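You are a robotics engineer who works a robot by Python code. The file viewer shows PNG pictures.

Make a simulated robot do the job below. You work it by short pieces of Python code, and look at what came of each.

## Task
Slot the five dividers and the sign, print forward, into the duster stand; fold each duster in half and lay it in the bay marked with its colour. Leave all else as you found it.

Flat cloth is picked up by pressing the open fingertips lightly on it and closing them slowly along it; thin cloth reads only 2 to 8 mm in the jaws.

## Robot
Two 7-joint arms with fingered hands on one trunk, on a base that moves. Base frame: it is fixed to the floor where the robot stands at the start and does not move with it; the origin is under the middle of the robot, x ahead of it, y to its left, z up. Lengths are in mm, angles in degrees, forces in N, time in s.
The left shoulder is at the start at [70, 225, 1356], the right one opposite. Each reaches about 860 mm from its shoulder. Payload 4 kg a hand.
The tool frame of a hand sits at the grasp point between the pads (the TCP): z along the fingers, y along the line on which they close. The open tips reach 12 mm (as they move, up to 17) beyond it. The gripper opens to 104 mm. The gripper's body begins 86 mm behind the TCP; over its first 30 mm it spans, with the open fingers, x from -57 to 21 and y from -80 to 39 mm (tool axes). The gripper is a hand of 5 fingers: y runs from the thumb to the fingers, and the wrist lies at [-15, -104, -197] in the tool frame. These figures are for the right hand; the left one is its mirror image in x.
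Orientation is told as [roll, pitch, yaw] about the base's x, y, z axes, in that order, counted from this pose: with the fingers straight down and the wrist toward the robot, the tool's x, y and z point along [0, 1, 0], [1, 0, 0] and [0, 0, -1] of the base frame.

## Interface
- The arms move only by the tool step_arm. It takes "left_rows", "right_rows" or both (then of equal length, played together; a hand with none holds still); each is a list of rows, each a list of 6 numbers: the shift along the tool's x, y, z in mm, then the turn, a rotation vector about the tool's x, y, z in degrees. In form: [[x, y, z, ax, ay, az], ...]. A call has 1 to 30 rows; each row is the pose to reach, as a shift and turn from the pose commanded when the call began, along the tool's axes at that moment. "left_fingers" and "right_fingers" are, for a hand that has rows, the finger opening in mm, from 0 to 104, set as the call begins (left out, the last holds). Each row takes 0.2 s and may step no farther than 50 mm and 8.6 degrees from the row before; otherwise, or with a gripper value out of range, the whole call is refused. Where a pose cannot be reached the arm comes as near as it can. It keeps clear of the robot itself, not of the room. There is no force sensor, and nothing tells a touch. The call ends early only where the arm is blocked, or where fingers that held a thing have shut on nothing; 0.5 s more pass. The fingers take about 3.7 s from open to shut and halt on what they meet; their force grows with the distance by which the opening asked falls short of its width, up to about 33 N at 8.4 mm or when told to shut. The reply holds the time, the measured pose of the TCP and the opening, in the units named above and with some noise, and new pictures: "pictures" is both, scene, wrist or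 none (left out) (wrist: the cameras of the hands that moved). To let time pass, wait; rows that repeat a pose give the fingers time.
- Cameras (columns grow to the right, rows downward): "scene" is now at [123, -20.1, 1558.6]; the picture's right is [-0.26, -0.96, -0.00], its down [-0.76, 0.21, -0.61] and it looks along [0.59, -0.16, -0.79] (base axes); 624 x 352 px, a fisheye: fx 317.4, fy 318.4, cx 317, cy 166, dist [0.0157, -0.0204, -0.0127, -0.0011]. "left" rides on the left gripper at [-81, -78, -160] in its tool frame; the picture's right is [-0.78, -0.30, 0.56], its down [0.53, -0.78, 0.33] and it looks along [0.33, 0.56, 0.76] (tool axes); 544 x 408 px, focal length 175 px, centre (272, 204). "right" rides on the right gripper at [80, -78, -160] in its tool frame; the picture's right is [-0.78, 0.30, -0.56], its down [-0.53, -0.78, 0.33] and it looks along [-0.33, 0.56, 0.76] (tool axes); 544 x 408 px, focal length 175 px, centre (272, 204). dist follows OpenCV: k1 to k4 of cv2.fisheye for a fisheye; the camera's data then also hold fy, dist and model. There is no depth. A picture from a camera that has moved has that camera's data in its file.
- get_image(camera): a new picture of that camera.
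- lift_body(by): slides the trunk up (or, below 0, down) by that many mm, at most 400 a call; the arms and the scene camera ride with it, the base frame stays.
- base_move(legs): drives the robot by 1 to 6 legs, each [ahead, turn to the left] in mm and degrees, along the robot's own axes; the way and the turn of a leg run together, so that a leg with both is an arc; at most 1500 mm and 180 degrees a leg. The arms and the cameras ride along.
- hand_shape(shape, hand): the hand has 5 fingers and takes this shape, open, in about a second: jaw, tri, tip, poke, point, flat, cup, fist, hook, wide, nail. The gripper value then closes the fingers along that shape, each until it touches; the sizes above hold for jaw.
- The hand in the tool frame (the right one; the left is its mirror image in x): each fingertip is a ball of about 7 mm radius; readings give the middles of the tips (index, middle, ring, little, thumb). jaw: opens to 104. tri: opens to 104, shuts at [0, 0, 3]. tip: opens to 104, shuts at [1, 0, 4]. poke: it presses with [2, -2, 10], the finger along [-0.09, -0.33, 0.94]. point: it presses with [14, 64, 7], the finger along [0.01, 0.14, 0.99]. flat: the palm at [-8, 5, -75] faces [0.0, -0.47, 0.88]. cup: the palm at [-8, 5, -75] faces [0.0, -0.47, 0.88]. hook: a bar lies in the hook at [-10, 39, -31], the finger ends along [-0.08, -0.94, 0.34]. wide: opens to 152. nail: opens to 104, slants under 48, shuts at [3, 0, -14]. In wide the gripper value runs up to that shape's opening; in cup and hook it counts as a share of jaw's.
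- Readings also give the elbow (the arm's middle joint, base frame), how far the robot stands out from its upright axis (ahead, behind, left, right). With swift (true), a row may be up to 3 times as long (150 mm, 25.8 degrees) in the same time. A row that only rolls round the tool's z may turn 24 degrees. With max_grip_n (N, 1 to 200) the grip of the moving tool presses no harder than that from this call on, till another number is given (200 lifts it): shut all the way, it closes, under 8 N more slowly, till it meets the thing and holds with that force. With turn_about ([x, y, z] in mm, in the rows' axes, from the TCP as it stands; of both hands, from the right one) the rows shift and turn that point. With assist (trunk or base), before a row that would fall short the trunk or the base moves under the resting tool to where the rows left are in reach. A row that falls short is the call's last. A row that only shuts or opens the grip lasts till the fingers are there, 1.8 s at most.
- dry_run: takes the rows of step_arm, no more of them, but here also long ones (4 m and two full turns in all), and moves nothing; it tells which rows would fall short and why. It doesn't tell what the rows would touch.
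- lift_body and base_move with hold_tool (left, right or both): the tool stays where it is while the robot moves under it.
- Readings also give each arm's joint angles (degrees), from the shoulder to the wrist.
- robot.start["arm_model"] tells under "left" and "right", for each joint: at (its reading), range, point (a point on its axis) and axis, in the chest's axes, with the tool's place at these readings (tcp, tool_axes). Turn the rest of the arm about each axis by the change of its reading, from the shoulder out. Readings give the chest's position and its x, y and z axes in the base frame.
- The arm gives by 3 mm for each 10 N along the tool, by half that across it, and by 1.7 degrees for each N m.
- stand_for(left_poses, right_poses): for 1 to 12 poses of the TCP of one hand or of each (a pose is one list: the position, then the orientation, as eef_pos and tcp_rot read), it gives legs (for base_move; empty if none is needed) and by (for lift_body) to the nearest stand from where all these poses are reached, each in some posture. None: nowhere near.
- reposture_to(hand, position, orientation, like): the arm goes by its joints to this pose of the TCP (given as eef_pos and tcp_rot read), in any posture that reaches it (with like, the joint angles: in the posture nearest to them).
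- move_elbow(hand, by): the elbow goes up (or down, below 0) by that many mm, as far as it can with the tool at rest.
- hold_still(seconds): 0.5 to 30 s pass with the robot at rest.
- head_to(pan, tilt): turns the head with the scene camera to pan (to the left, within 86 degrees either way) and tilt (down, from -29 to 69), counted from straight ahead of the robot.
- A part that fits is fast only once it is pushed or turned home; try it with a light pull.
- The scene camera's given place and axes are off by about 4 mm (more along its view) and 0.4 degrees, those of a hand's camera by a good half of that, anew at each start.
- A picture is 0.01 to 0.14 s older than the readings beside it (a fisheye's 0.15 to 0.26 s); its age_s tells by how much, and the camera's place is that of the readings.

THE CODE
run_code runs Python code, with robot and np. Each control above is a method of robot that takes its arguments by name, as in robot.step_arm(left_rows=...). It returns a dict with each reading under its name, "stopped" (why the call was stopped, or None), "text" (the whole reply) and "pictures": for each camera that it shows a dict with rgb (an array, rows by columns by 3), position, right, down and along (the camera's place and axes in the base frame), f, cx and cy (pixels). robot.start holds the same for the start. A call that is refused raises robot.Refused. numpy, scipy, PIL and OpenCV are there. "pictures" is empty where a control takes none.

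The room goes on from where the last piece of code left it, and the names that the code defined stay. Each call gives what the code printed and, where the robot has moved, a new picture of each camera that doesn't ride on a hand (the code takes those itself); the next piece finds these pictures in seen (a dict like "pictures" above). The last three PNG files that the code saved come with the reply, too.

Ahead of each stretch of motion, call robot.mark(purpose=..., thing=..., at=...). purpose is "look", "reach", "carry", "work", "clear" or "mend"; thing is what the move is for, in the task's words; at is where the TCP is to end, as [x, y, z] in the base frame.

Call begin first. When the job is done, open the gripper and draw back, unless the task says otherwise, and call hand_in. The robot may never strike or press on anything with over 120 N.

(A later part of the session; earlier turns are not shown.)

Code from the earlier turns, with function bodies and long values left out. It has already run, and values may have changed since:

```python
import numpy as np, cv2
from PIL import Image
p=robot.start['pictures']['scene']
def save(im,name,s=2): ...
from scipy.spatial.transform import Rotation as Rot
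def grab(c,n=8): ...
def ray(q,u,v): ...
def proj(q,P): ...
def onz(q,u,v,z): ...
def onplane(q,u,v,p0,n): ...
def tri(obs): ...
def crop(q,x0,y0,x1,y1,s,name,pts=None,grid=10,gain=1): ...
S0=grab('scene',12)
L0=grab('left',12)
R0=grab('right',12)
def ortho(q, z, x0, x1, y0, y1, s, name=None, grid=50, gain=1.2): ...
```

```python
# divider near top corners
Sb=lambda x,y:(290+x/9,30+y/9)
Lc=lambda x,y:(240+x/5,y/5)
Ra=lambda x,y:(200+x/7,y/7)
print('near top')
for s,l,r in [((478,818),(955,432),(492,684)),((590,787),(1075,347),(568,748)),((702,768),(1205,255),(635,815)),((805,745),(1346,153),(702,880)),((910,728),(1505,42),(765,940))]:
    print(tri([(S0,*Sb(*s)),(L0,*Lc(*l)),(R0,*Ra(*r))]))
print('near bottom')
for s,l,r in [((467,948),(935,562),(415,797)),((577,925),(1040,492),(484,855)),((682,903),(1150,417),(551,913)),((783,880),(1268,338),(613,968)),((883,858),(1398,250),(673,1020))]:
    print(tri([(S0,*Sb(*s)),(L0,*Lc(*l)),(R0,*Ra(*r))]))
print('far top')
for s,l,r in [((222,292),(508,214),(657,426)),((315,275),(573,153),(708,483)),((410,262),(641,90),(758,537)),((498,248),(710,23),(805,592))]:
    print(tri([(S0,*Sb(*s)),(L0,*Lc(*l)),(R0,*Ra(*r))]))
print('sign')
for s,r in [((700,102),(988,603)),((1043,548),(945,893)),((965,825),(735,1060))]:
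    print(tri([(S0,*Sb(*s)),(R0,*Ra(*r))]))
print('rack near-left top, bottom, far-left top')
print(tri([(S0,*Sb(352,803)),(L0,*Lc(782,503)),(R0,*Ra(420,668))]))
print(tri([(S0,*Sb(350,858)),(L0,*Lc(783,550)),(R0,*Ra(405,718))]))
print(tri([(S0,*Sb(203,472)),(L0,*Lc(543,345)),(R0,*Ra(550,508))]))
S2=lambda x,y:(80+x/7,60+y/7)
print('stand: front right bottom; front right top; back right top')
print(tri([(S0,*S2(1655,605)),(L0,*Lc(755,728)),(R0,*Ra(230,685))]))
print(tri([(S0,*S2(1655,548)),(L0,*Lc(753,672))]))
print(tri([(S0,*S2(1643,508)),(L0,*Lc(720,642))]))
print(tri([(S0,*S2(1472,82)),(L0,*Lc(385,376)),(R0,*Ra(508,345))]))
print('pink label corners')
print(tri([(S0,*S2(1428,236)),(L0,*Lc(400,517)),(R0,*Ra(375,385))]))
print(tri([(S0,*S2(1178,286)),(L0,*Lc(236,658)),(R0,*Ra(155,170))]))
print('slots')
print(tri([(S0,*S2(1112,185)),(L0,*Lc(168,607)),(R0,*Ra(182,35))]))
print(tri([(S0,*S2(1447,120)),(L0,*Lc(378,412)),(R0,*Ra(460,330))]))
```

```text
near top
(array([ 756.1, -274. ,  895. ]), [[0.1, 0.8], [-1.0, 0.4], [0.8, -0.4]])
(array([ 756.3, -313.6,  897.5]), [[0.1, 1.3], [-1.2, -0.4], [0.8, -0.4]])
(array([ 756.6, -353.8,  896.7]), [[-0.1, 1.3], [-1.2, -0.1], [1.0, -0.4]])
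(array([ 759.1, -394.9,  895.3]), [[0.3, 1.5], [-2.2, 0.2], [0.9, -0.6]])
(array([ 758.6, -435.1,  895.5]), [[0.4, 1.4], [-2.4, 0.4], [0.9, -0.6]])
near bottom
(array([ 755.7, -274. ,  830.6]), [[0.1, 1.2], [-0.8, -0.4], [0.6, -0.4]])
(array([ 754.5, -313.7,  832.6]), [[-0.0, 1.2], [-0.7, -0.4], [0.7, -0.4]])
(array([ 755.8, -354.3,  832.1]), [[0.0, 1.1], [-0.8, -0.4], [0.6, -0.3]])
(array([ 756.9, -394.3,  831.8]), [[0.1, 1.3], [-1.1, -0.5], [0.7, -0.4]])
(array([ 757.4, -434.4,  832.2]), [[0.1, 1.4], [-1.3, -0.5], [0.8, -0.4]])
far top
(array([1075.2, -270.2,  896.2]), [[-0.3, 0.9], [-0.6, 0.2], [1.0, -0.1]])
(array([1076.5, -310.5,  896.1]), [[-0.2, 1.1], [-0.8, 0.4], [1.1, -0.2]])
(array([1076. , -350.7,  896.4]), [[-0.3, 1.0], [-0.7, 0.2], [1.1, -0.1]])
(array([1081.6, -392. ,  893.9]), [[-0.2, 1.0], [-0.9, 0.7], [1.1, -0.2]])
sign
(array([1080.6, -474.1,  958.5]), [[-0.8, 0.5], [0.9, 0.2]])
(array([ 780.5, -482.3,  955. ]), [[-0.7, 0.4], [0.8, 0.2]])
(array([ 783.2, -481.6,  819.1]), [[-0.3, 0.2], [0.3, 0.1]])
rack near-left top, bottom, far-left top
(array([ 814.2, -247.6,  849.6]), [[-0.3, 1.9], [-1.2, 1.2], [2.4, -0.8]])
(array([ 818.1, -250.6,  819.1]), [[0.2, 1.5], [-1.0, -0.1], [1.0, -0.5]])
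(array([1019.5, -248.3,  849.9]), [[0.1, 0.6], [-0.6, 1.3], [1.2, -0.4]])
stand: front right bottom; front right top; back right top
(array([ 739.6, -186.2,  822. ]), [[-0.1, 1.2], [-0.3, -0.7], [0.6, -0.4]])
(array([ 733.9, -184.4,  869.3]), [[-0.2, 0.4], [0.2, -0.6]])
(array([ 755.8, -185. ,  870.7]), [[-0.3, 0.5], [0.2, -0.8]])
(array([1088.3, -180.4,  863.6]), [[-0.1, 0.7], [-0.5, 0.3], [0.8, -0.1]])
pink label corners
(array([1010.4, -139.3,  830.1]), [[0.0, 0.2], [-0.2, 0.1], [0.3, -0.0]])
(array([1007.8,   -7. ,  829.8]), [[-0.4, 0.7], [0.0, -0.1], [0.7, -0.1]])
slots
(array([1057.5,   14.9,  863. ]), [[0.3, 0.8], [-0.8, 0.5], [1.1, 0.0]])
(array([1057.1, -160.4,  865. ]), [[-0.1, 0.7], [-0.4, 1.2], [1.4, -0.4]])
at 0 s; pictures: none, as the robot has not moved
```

```python
from scipy.optimize import least_squares
AM=robot.start['arm_model']
R00=np.array([[0,1,0],[1,0,0],[0,0,-1.]]).T
def rpy2R(r): return Rot.from_euler('xyz',r,degrees=True).as_matrix()@R00
def R2rpy(R): return Rot.from_matrix(R@R00.T).as_euler('xyz',degrees=True)
def rv(a,t):
    a=np.asarray(a,float);a=a/np.linalg.norm(a);K=np.array([[0,-a[2],a[1]],[a[2],0,-a[0]],[-a[1],a[0],0]]);t=np.radians(t)
    return np.eye(3)+np.sin(t)*K+(1-np.cos(t))*K@K
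def fk(h,q,full=False):
    m=AM[h];R=np.eye(3);t=np.zeros(3);pts=[];axs=[]
    for i in range(7):
        p=np.array(m['point'][i]);a=np.array(m['axis'][i]);pts.append(R@p+t);axs.append(R@a)
        Ri=rv(a,q[i]-m['at'][i]);t=t+R@(p-Ri@p);R=R@Ri
    P=R@np.array(m['tcp'])+t;T=R@np.array(m['tool_axes']).T
    return (P,T,np.array(pts),np.array(axs)) if full else (P,T)
def ik(h,P,T,q0,iters=60,marg=4):
    m=AM[h];lo=np.array(m['range'])[:,0]+marg;hi=np.array(m['range'])[:,1]-marg
    q=np.clip(np.array(q0,float),lo,hi)
    for it in range(iters):
        p,t,pts,axs=fk(h,q,True)
        e=np.r_[P-p,200*Rot.from_matrix(T@t.T).as_rotvec()]
        if np.linalg.norm(e)<.3:break
        J=np.vstack([np.cross(axs,p-pts).T,200*axs.T])
        for k in range(3):
            dq=J.T@np.linalg.solve(J@J.T+100*np.eye(6),e)
            bad=((q<=lo+1e-6)&(dq<0))|((q>=hi-1e-6)&(dq>0))
            if not bad.any():break
            J[:,bad]=0
        dq=np.degrees(dq);dq*=min(1,20/max(1e-9,np.abs(dq).max()))
        q=np.clip(q+dq,lo,hi)
    return q,np.linalg.norm(e)
def tochest(P,T,base):
    x,y,hd,z=base;Rz=rv([0,0,1],hd)
    return Rz.T@(np.array(P,float)-[x,y,z]),Rz.T@T
for h in('left','right'):
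    P,T,pts,axs=fk(h,AM[h]['at'],True)
    print(h,np.linalg.norm(pts[3]-pts[1]),np.linalg.norm(pts[5]-pts[3]),np.linalg.norm(P-pts[5]),T.T@(pts[5]-P),T.T@axs[6])
# base outline from hand cameras
for z in (150,200,250,300):
    print(z,[onz(R0,u/2,v/2,z)[:2].round().tolist() for u,v in[(0,468),(100,470),(180,497),(222,560),(215,650),(150,750),(70,812)]])
    print(z,[onz(L0,u/2,v/2,z)[:2].round().tolist() for u,v in[(795,810),(800,740),(850,690),(930,680),(1010,705),(1085,750)]])
print('table far edge',[onz(S0,*Sb(*p),822).round() for p in[(30,402),(200,375),(885,272)]],onz(L0,*Lc(412,385),822),onz(L0,*Lc(518,293),822),onz(R0,*Ra(485,402),822))
print('table near edge',[onz(L0,u/2,v/2,822).round() for u,v in[(480,755),(700,690),(1000,600)]],[onz(R0,u/2,v/2,822).round() for u,v in[(0,140),(250,295),(540,465)]])
print(robot.stand_for(right_poses=[[915,-274,885,0,0,90],[915,540,885,0,0,90]]))
print(robot.stand_for(left_poses=[[930,-478,945,0,0,-90],[1075,190,960,0,0,0]]))
print(robot.stand_for(left_poses=[[1075,190,960,0,0,0]]))
```

```text
left 330.5880366861451 310.6906017246096 223.6728414448209 [  15.00817 -104.43684 -197.22416] [ 6.4830000e-05 -6.0184450e-01 -7.9862347e-01]
right 330.61907083530434 310.63851982650186 223.767602659545 [ -14.96963 -104.52103 -197.28976] [-3.2000000e-07  6.0178174e-01  7.9864234e-01]
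150 [[209.0, 206.0], [261.0, 104.0], [268.0, -28.0], [192.0, -164.0], [55.0, -254.0], [-91.0, -261.0], [-171.0, -218.0]]
150 [[101.0, 241.0], [197.0, 165.0], [253.0, 26.0], [240.0, -106.0], [186.0, -185.0], [120.0, -228.0]]
200 [[210.0, 183.0], [259.0, 85.0], [266.0, -40.0], [194.0, -170.0], [64.0, -255.0], [-76.0, -262.0], [-151.0, -220.0]]
200 [[119.0, 228.0], [210.0, 156.0], [263.0, 24.0], [251.0, -103.0], [200.0, -178.0], [137.0, -219.0]]
250 [[211.0, 160.0], [258.0, 67.0], [265.0, -51.0], [196.0, -175.0], [72.0, -256.0], [-60.0, -263.0], [-132.0, -223.0]]
250 [[137.0, 215.0], [224.0, 147.0], [274.0, 21.0], [262.0, -100.0], [214.0, -172.0], [154.0, -210.0]]
300 [[212.0, 137.0], [256.0, 49.0], [263.0, -63.0], [198.0, -180.0], [81.0, -257.0], [-44.0, -263.0], [-112.0, -226.0]]
300 [[155.0, 203.0], [237.0, 138.0], [285.0, 18.0], [274.0, -97.0], [228.0, -165.0], [171.0, -201.0]]
table far edge [array([1128., -199.,  822.]), array([1127., -275.,  822.]), array([1135., -609.,  822.])] [1123.41711309 -204.57047047  822.        ] [1121.39944465 -284.75921013  822.        ] [1111.76164313 -179.71953311  822.        ]
table near edge [array([421., 389., 822.]), array([423., 101., 822.]), array([ 425., -131.,  822.])] [array([412.,  63., 822.]), array([ 410., -115.,  822.]), array([ 418., -452.,  822.])]
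{'stopped': None, 'text': 'legs: [[0.0, 21.8], [403.9, 0.0], [0.0, 8.2]]\nby: -300.0', 'legs': [[0.0, 21.8], [403.9, 0.0], [0.0, 8.2]], 'by': -300.0, 'pictures': {}}
{'stopped': None, 'text': 'legs: [[0.0, -31.0], [437.3, 0.0], [0.0, 1.0]]\nby: -100.0', 'legs': [[0.0, -31.0], [437.3, 0.0], [0.0, 1.0]], 'by': -100.0, 'pictures': {}}
{'stopped': None, 'text': 'legs: [[450.0, 0.0]]\nby: 0.0', 'legs': [[450.0, 0.0]], 'by': 0.0, 'pictures': {}}
at 0 s; pictures: scene
```

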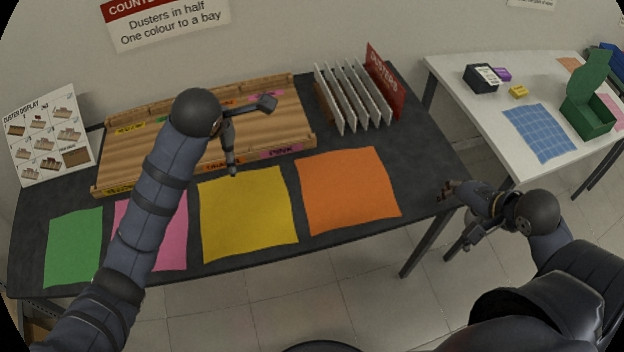

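```python
a=ortho(R0,800,-200,500,-400,400,.9);b=ortho(L0,800,-200,500,-400,400,.9)
Image.fromarray(np.hstack([a,b])).save('a.png')
a=ortho(R0,200,-400,400,-400,400,.9,gain=1.6);b=ortho(L0,200,-400,400,-400,400,.9,gain=1.6)
Image.fromarray(np.hstack([a,b])).save('b.png')
a=ortho(S0,800,-200,500,-400,400,.9,gain=1.6);b=ortho(S0,0,-200,1200,-800,800,.45,gain=1.6,grid=100)
Image.fromarray(np.hstack([a,b])).save('c.png')
```

```text
at 0 s; pictures: a.png, b.png, c.png
```

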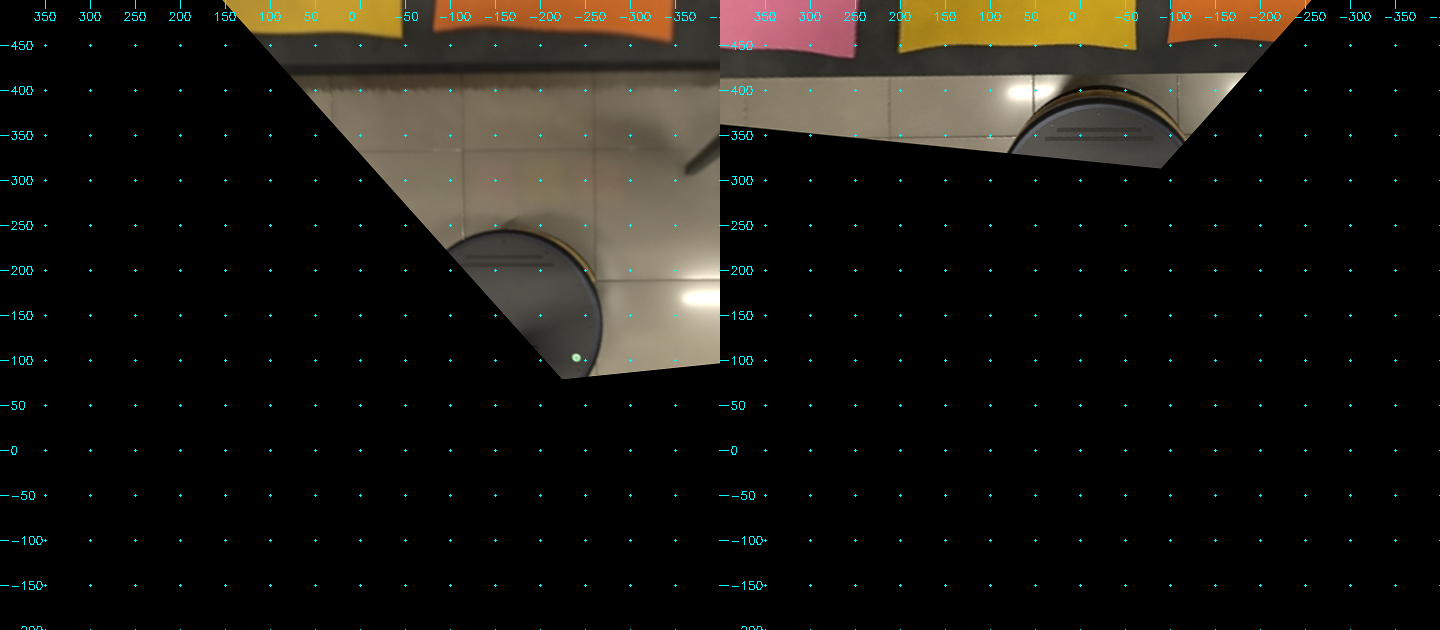

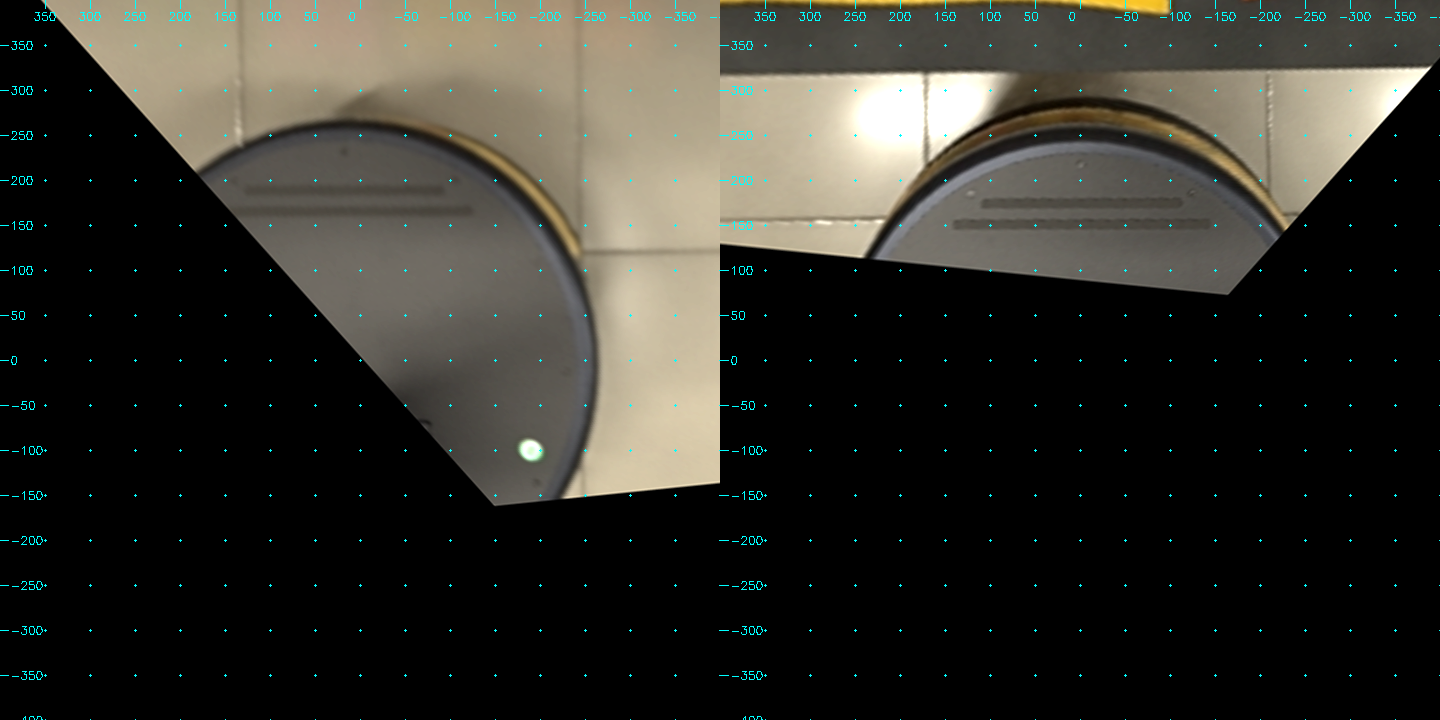

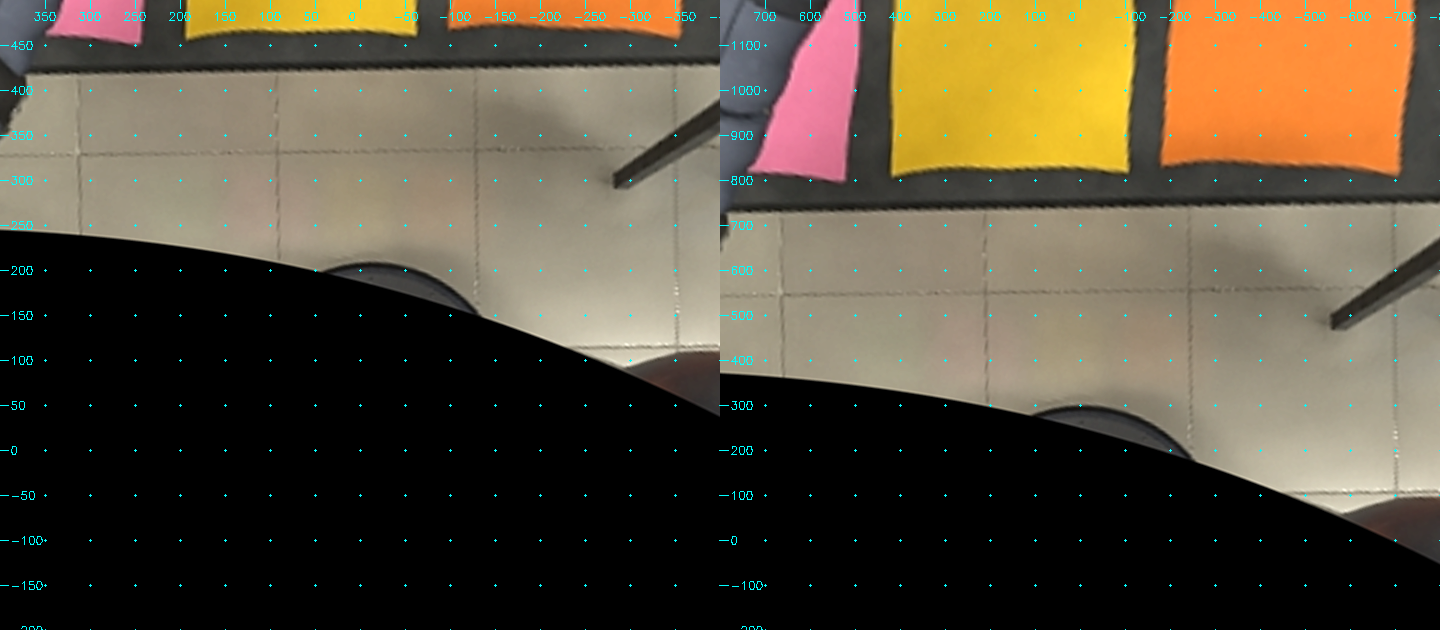

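```python
for x in (950,1000,1050,1100,1150,1200,1250,1300,1400):
    r=robot.stand_for(left_poses=[[x,225,1000,0,0,0]],right_poses=[[x,-225,1000,0,0,0]])
    print(x,r['text'].replace('\n',' '))
rng=np.random.default_rng(0)
def reach(h,P,T,base,n=8):
    p,t=tochest(P,T,base);best=None
    for i in range(n):
        q0=np.array(AM[h]['at'])+ (rng.normal(0,40,7) if i else 0)
        q,e=ik(h,p,t,q0)
        if e<1:
            r=np.array(AM[h]['range']);mg=np.minimum(q-r[:,0],r[:,1]-q).min()
            if best is None or mg>best[0]: best=(round(mg),q.round())
    return best
for base in [(400,0,0,1270),(420,-20,0,1250)]:
    print(base)
    for h,P,r in [('right',(930,-478,945),(0,0,-90)),('right',(1078,190,955),(0,0,0)),('left',(1078,190,955),(0,0,0)),('left',(915,-274,885),(0,0,-90)),('left',(915,-314,885),(0,0,-90)),('left',(905,540,885),(0,0,-90)),('right',(915,-434,885),(0,0,90)),('right',(905,190,885),(0,0,90))]:
        print(h,P,r,reach(h,P,rpy2R(r),base))
```

```text
950 legs: [[300.0, 0.0]] by: 0.0
1000 legs: [[375.0, 0.0]] by: 0.0
1050 legs: [[375.0, 0.0]] by: -100.0
1100 legs: [[450.0, 0.0]] by: 0.0
1150 legs: [[450.0, 0.0]] by: -100.0
1200 legs: [[450.0, 0.0]] by: -100.0
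1250 legs: None by: None
1300 legs: None by: None
1400 legs: None by: None
(400, 0, 0, 1270)
right (930, -478, 945) (0, 0, -90) (14, array([ 40.,  -9.,  39.,  89., -59., -88.,  42.]))
right (1078, 190, 955) (0, 0, 0) None
left (1078, 190, 955) (0, 0, 0) (43, array([ 52.,  27., -47.,  80.,  31., -72.,  35.]))
left (915, -274, 885) (0, 0, -90) None
left (915, -314, 885) (0, 0, -90) None
left (905, 540, 885) (0, 0, -90) None
right (915, -434, 885) (0, 0, 90) (35, array([  57.,   58.,  -69.,   54.,  118.,  -80., -104.]))
right (905, 190, 885) (0, 0, 90) (19, array([ 70.,  -4., -94.,  59.,  95., -45., -35.]))
(420, -20, 0, 1250)
right (930, -478, 945) (0, 0, -90) (6, array([  29.,    7.,   16.,   96.,  -39., -109.,   54.]))
right (1078, 190, 955) (0, 0, 0) None
left (1078, 190, 955) (0, 0, 0) (40, array([ 51.,  32., -45.,  87.,  33., -75.,  36.]))
left (915, -274, 885) (0, 0, -90) (7, array([ 62., -16., -77.,  48.,  77., -55., -35.]))
left (915, -314, 885) (0, 0, -90) None
left (905, 540, 885) (0, 0, -90) (13, array([  59.,   51.,  -43.,   20.,   93., -102., -126.]))
right (915, -434, 885) (0, 0, 90) (34, array([ 48.,  61., -55.,  67., 111., -81., -95.]))
right (905, 190, 885) (0, 0, 90) (14, array([ 54.,  -9., -65.,  63.,  63., -64., -33.]))
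at 0 s; pictures: scene
```

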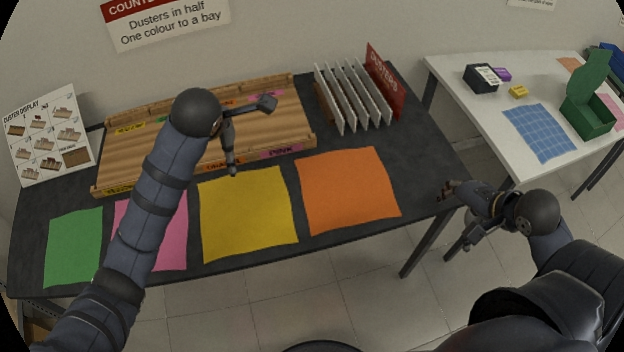

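```python
robot.mark(purpose='reach',thing='sign',at=[930,-478,945])
r=robot.base_move(legs=[[440,0]])
print(r['text'])
ST=r
S1=grab('scene',10);L1=grab('left',10);R1=grab('right',10)
save(S1['rgb'],'a.png',3);save(L1['rgb'],'b.png',2.5);save(R1['rgb'],'c.png',2.5)
```

```text
clock: 2.8
left_eef_pos: [1003.8, 46.5, 1079.8]
left_tcp_rot: [0.0, -0.2, 0.2]
left_opening: 103.6
left_shape: jaw
left_fingertips: [[-6.5, 58.2, 3.4], [11.1, 58.9, 4.0], [28.5, 59.8, 0.5], [43.1, 56.9, -19.2], [0.7, -59.4, 2.3]]
left_joint angles: [40.0, 9.1, -40.4, 102.3, 8.9, -98.6, 41.9]
left_elbow: [731.0, 265.0, 1115.0]
right_eef_pos: [748.2, -352.0, 1020.8]
right_tcp_rot: [0.0, -0.1, 0.1]
right_opening: 103.7
right_shape: jaw
right_fingertips: [[5.9, 59.2, 3.1], [-11.0, 59.5, 3.8], [-28.2, 58.1, 0.4], [-42.8, 56.0, -19.7], [-0.5, -58.9, 1.7]]
right_joint angles: [-40.1, 33.5, 29.4, 143.2, 38.3, -71.2, 12.0]
right_elbow: [349.0, -415.0, 1138.0]
trunk travel left (down, up): [-851.0, 89.0]
robot x, y, heading: [441.9, 1.8, 0.1]
stands out: [640.0, 270.0, 330.0, 490.0]
chest position: [436.6, 0.0, 1355.6]
chest axes: [[1.0, 0.0014, 0.0016], [-0.0014, 1.0, 0.0001], [-0.0016, -0.0001, 1.0]]
head pan, tilt: [-15.3, 52.4]
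at 3 s; pictures: scene, a.png, b.png, c.png
```

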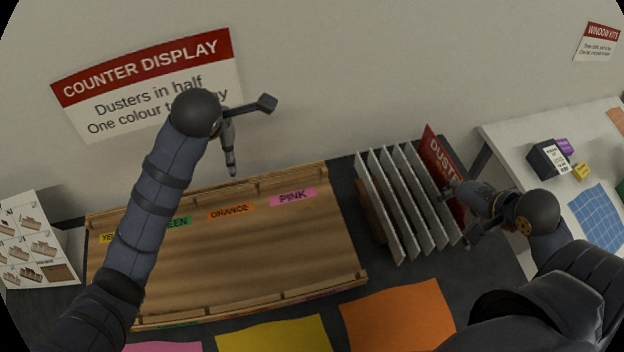

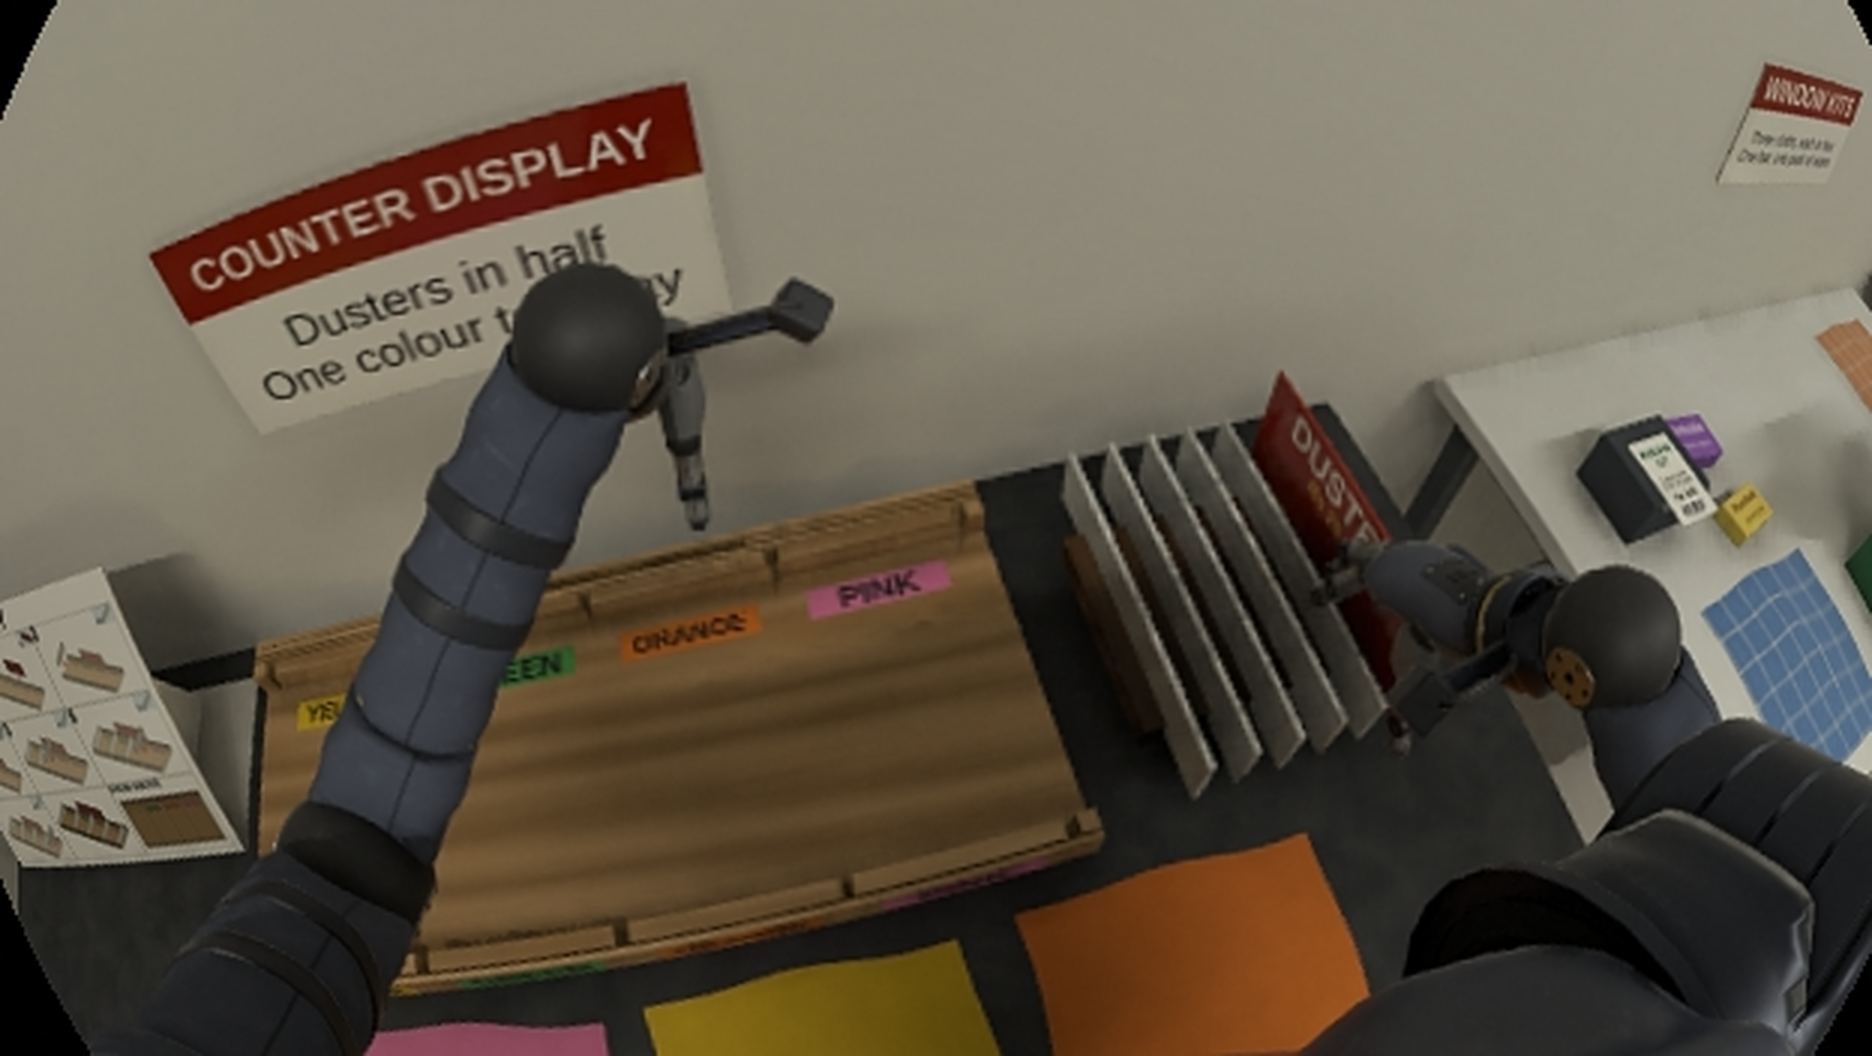

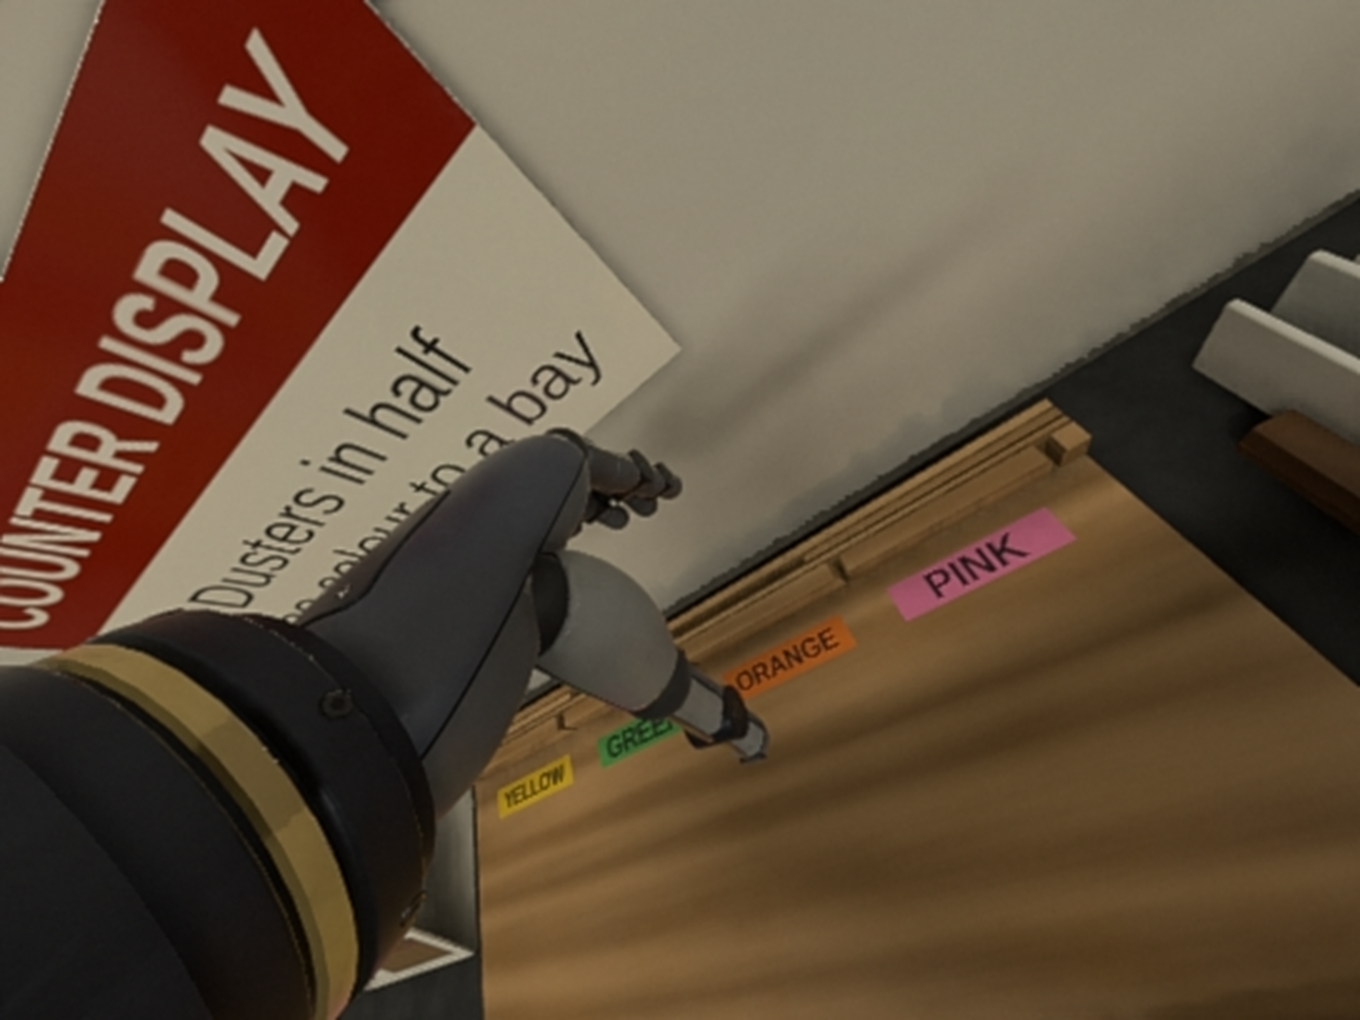

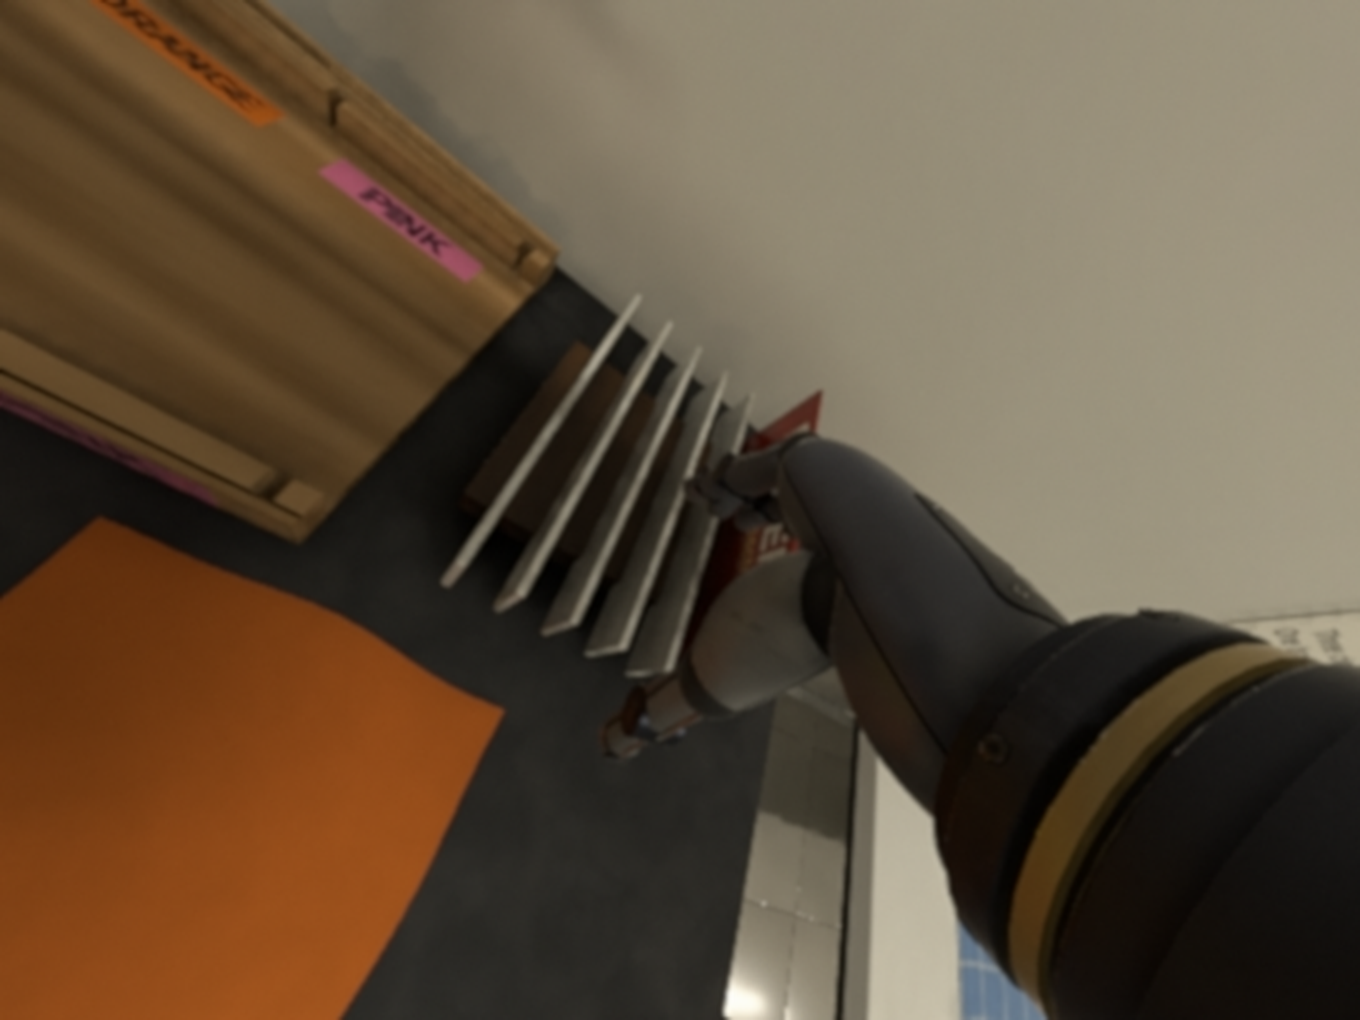

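```python
L1=grab('left',24);S1=grab('scene',24)
crop(L1,255,150,445,265,9,'a.png',gain=1.8)
crop(L1,180,250,280,340,12,'b.png',gain=1.8)
crop(S1,175,145,375,335,7,'c.png',gain=1.8)
```

```text
at 3 s; pictures: a.png, b.png, c.png
```

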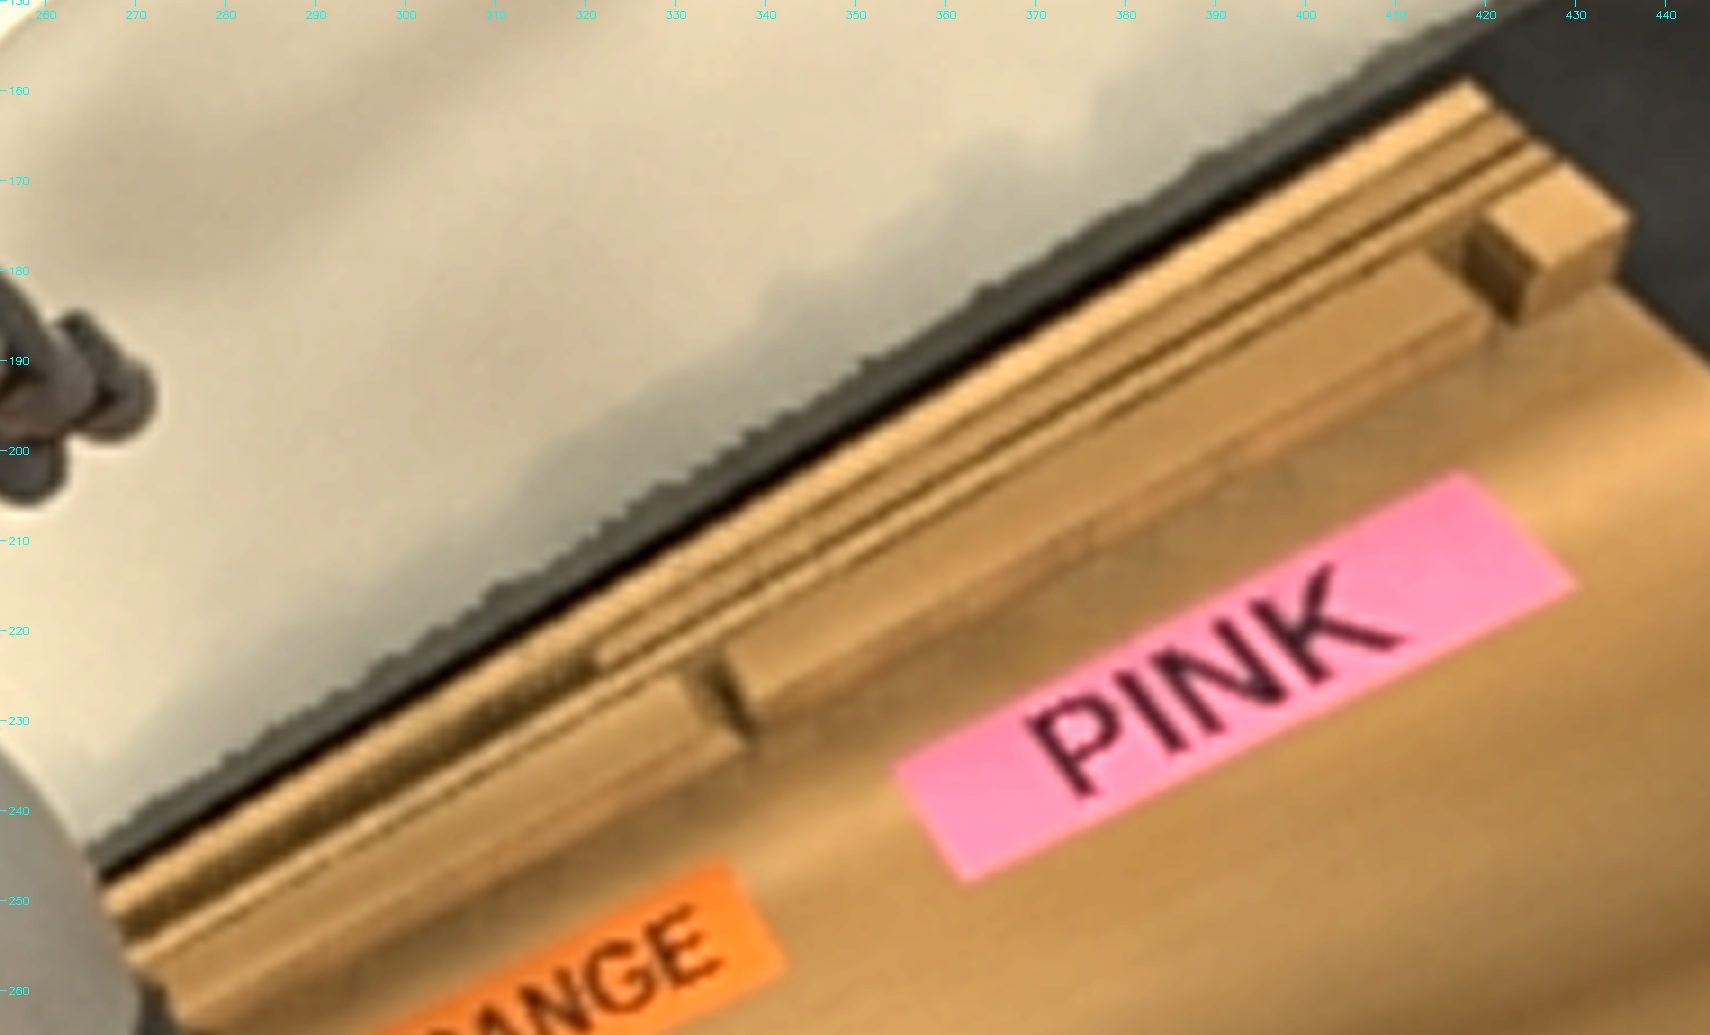

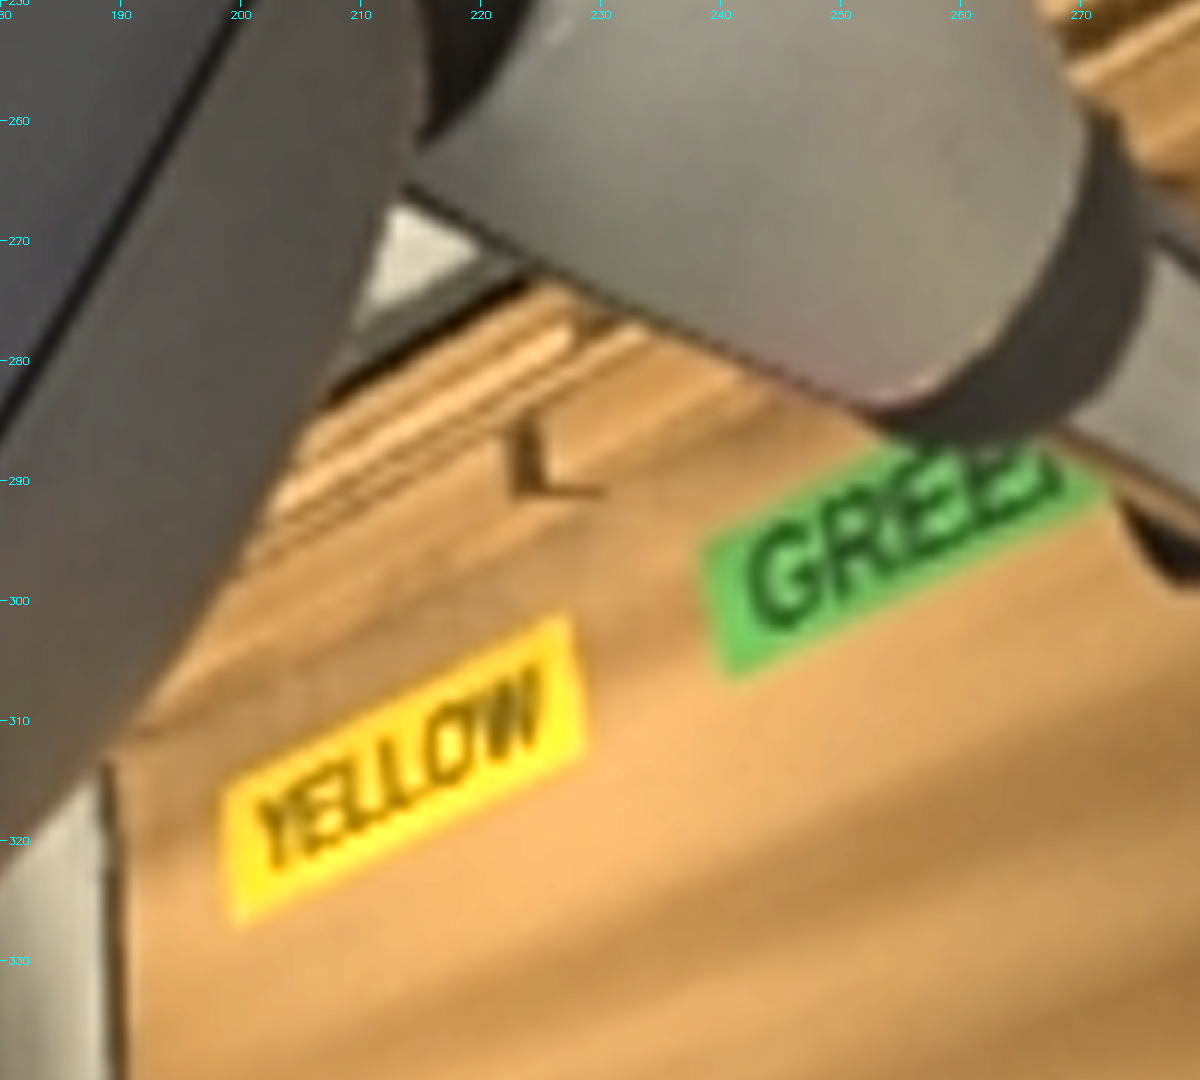

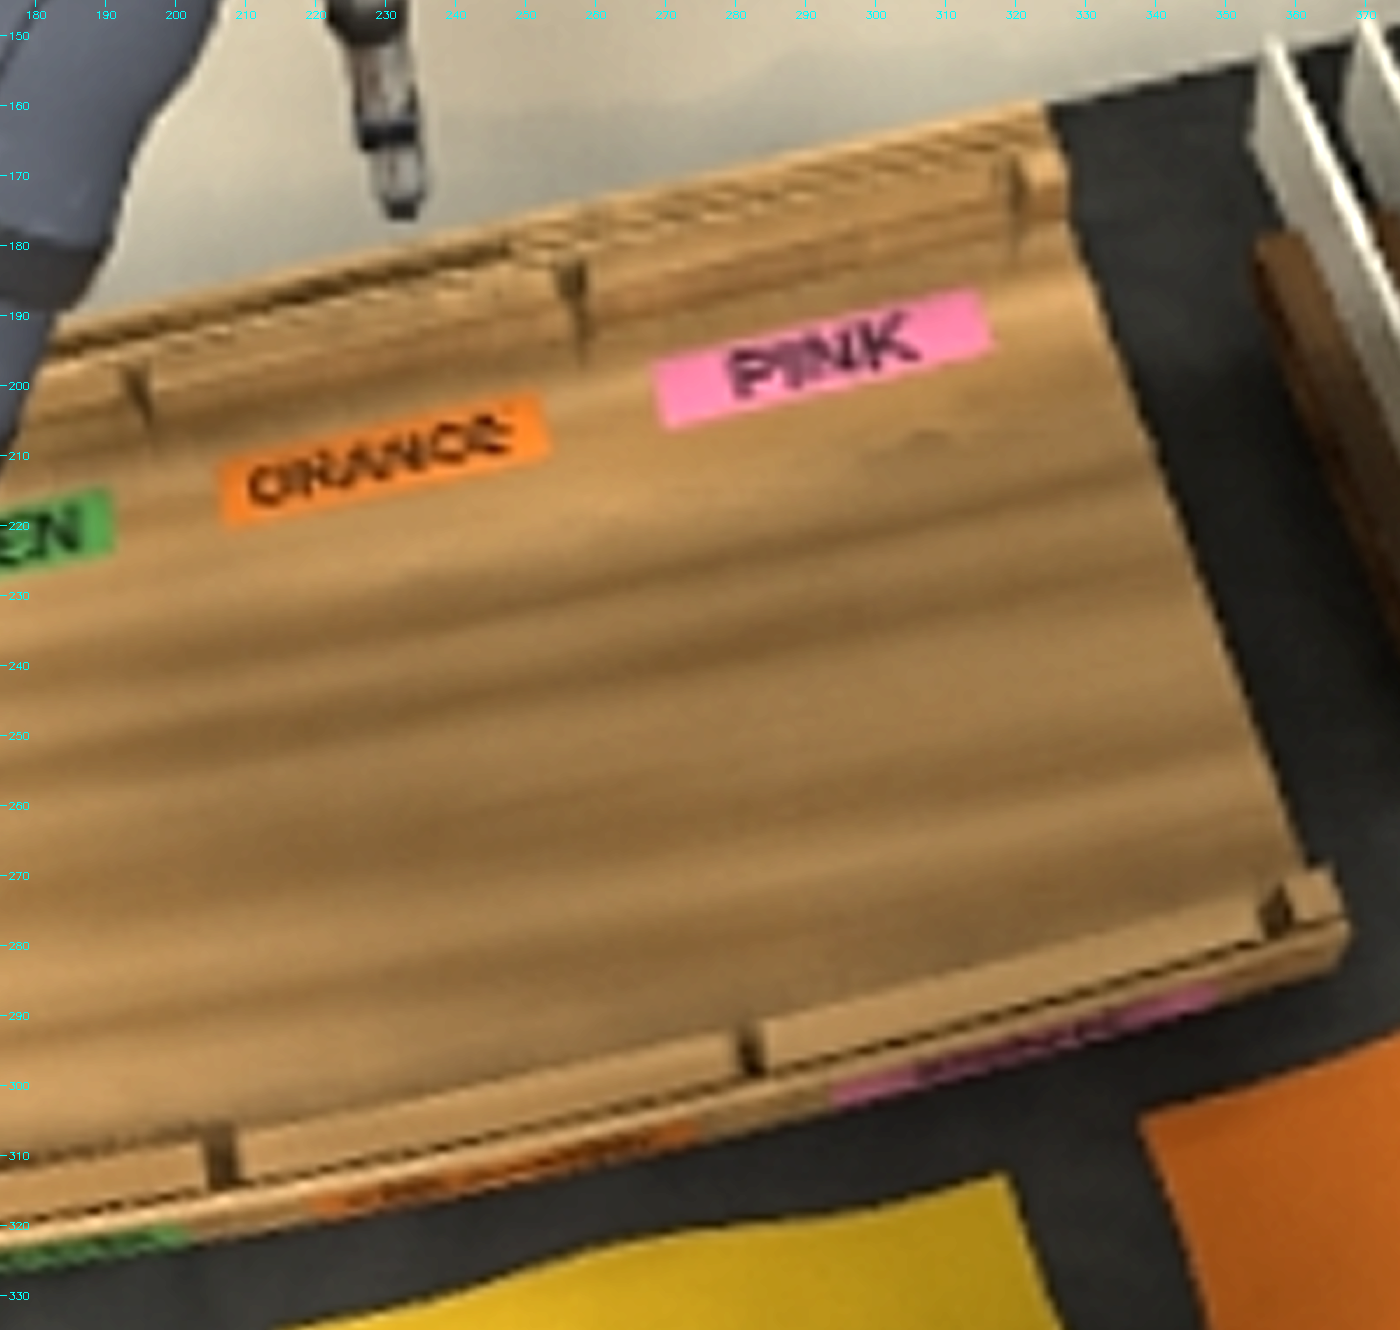

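```python
R1=grab('right',24)
a=[ortho(q,830,980,1060,-200,580,2.3,grid=20,gain=1.6) for q in (S0,L0,S1,L1,R1)]
Image.fromarray(np.vstack(a)).save('a.png')
a=[ortho(q,865,1030,1130,-200,220,4,grid=10,gain=1.7) for q in (S1,L1,R1)]
Image.fromarray(np.vstack(a)).save('b.png')
a=[ortho(q,865,715,785,-200,220,4,grid=10,gain=1.7) for q in (S1,L0,R1)]
Image.fromarray(np.vstack(a)).save('c.png')
```

```text
at 3 s; pictures: a.png, b.png, c.png
```

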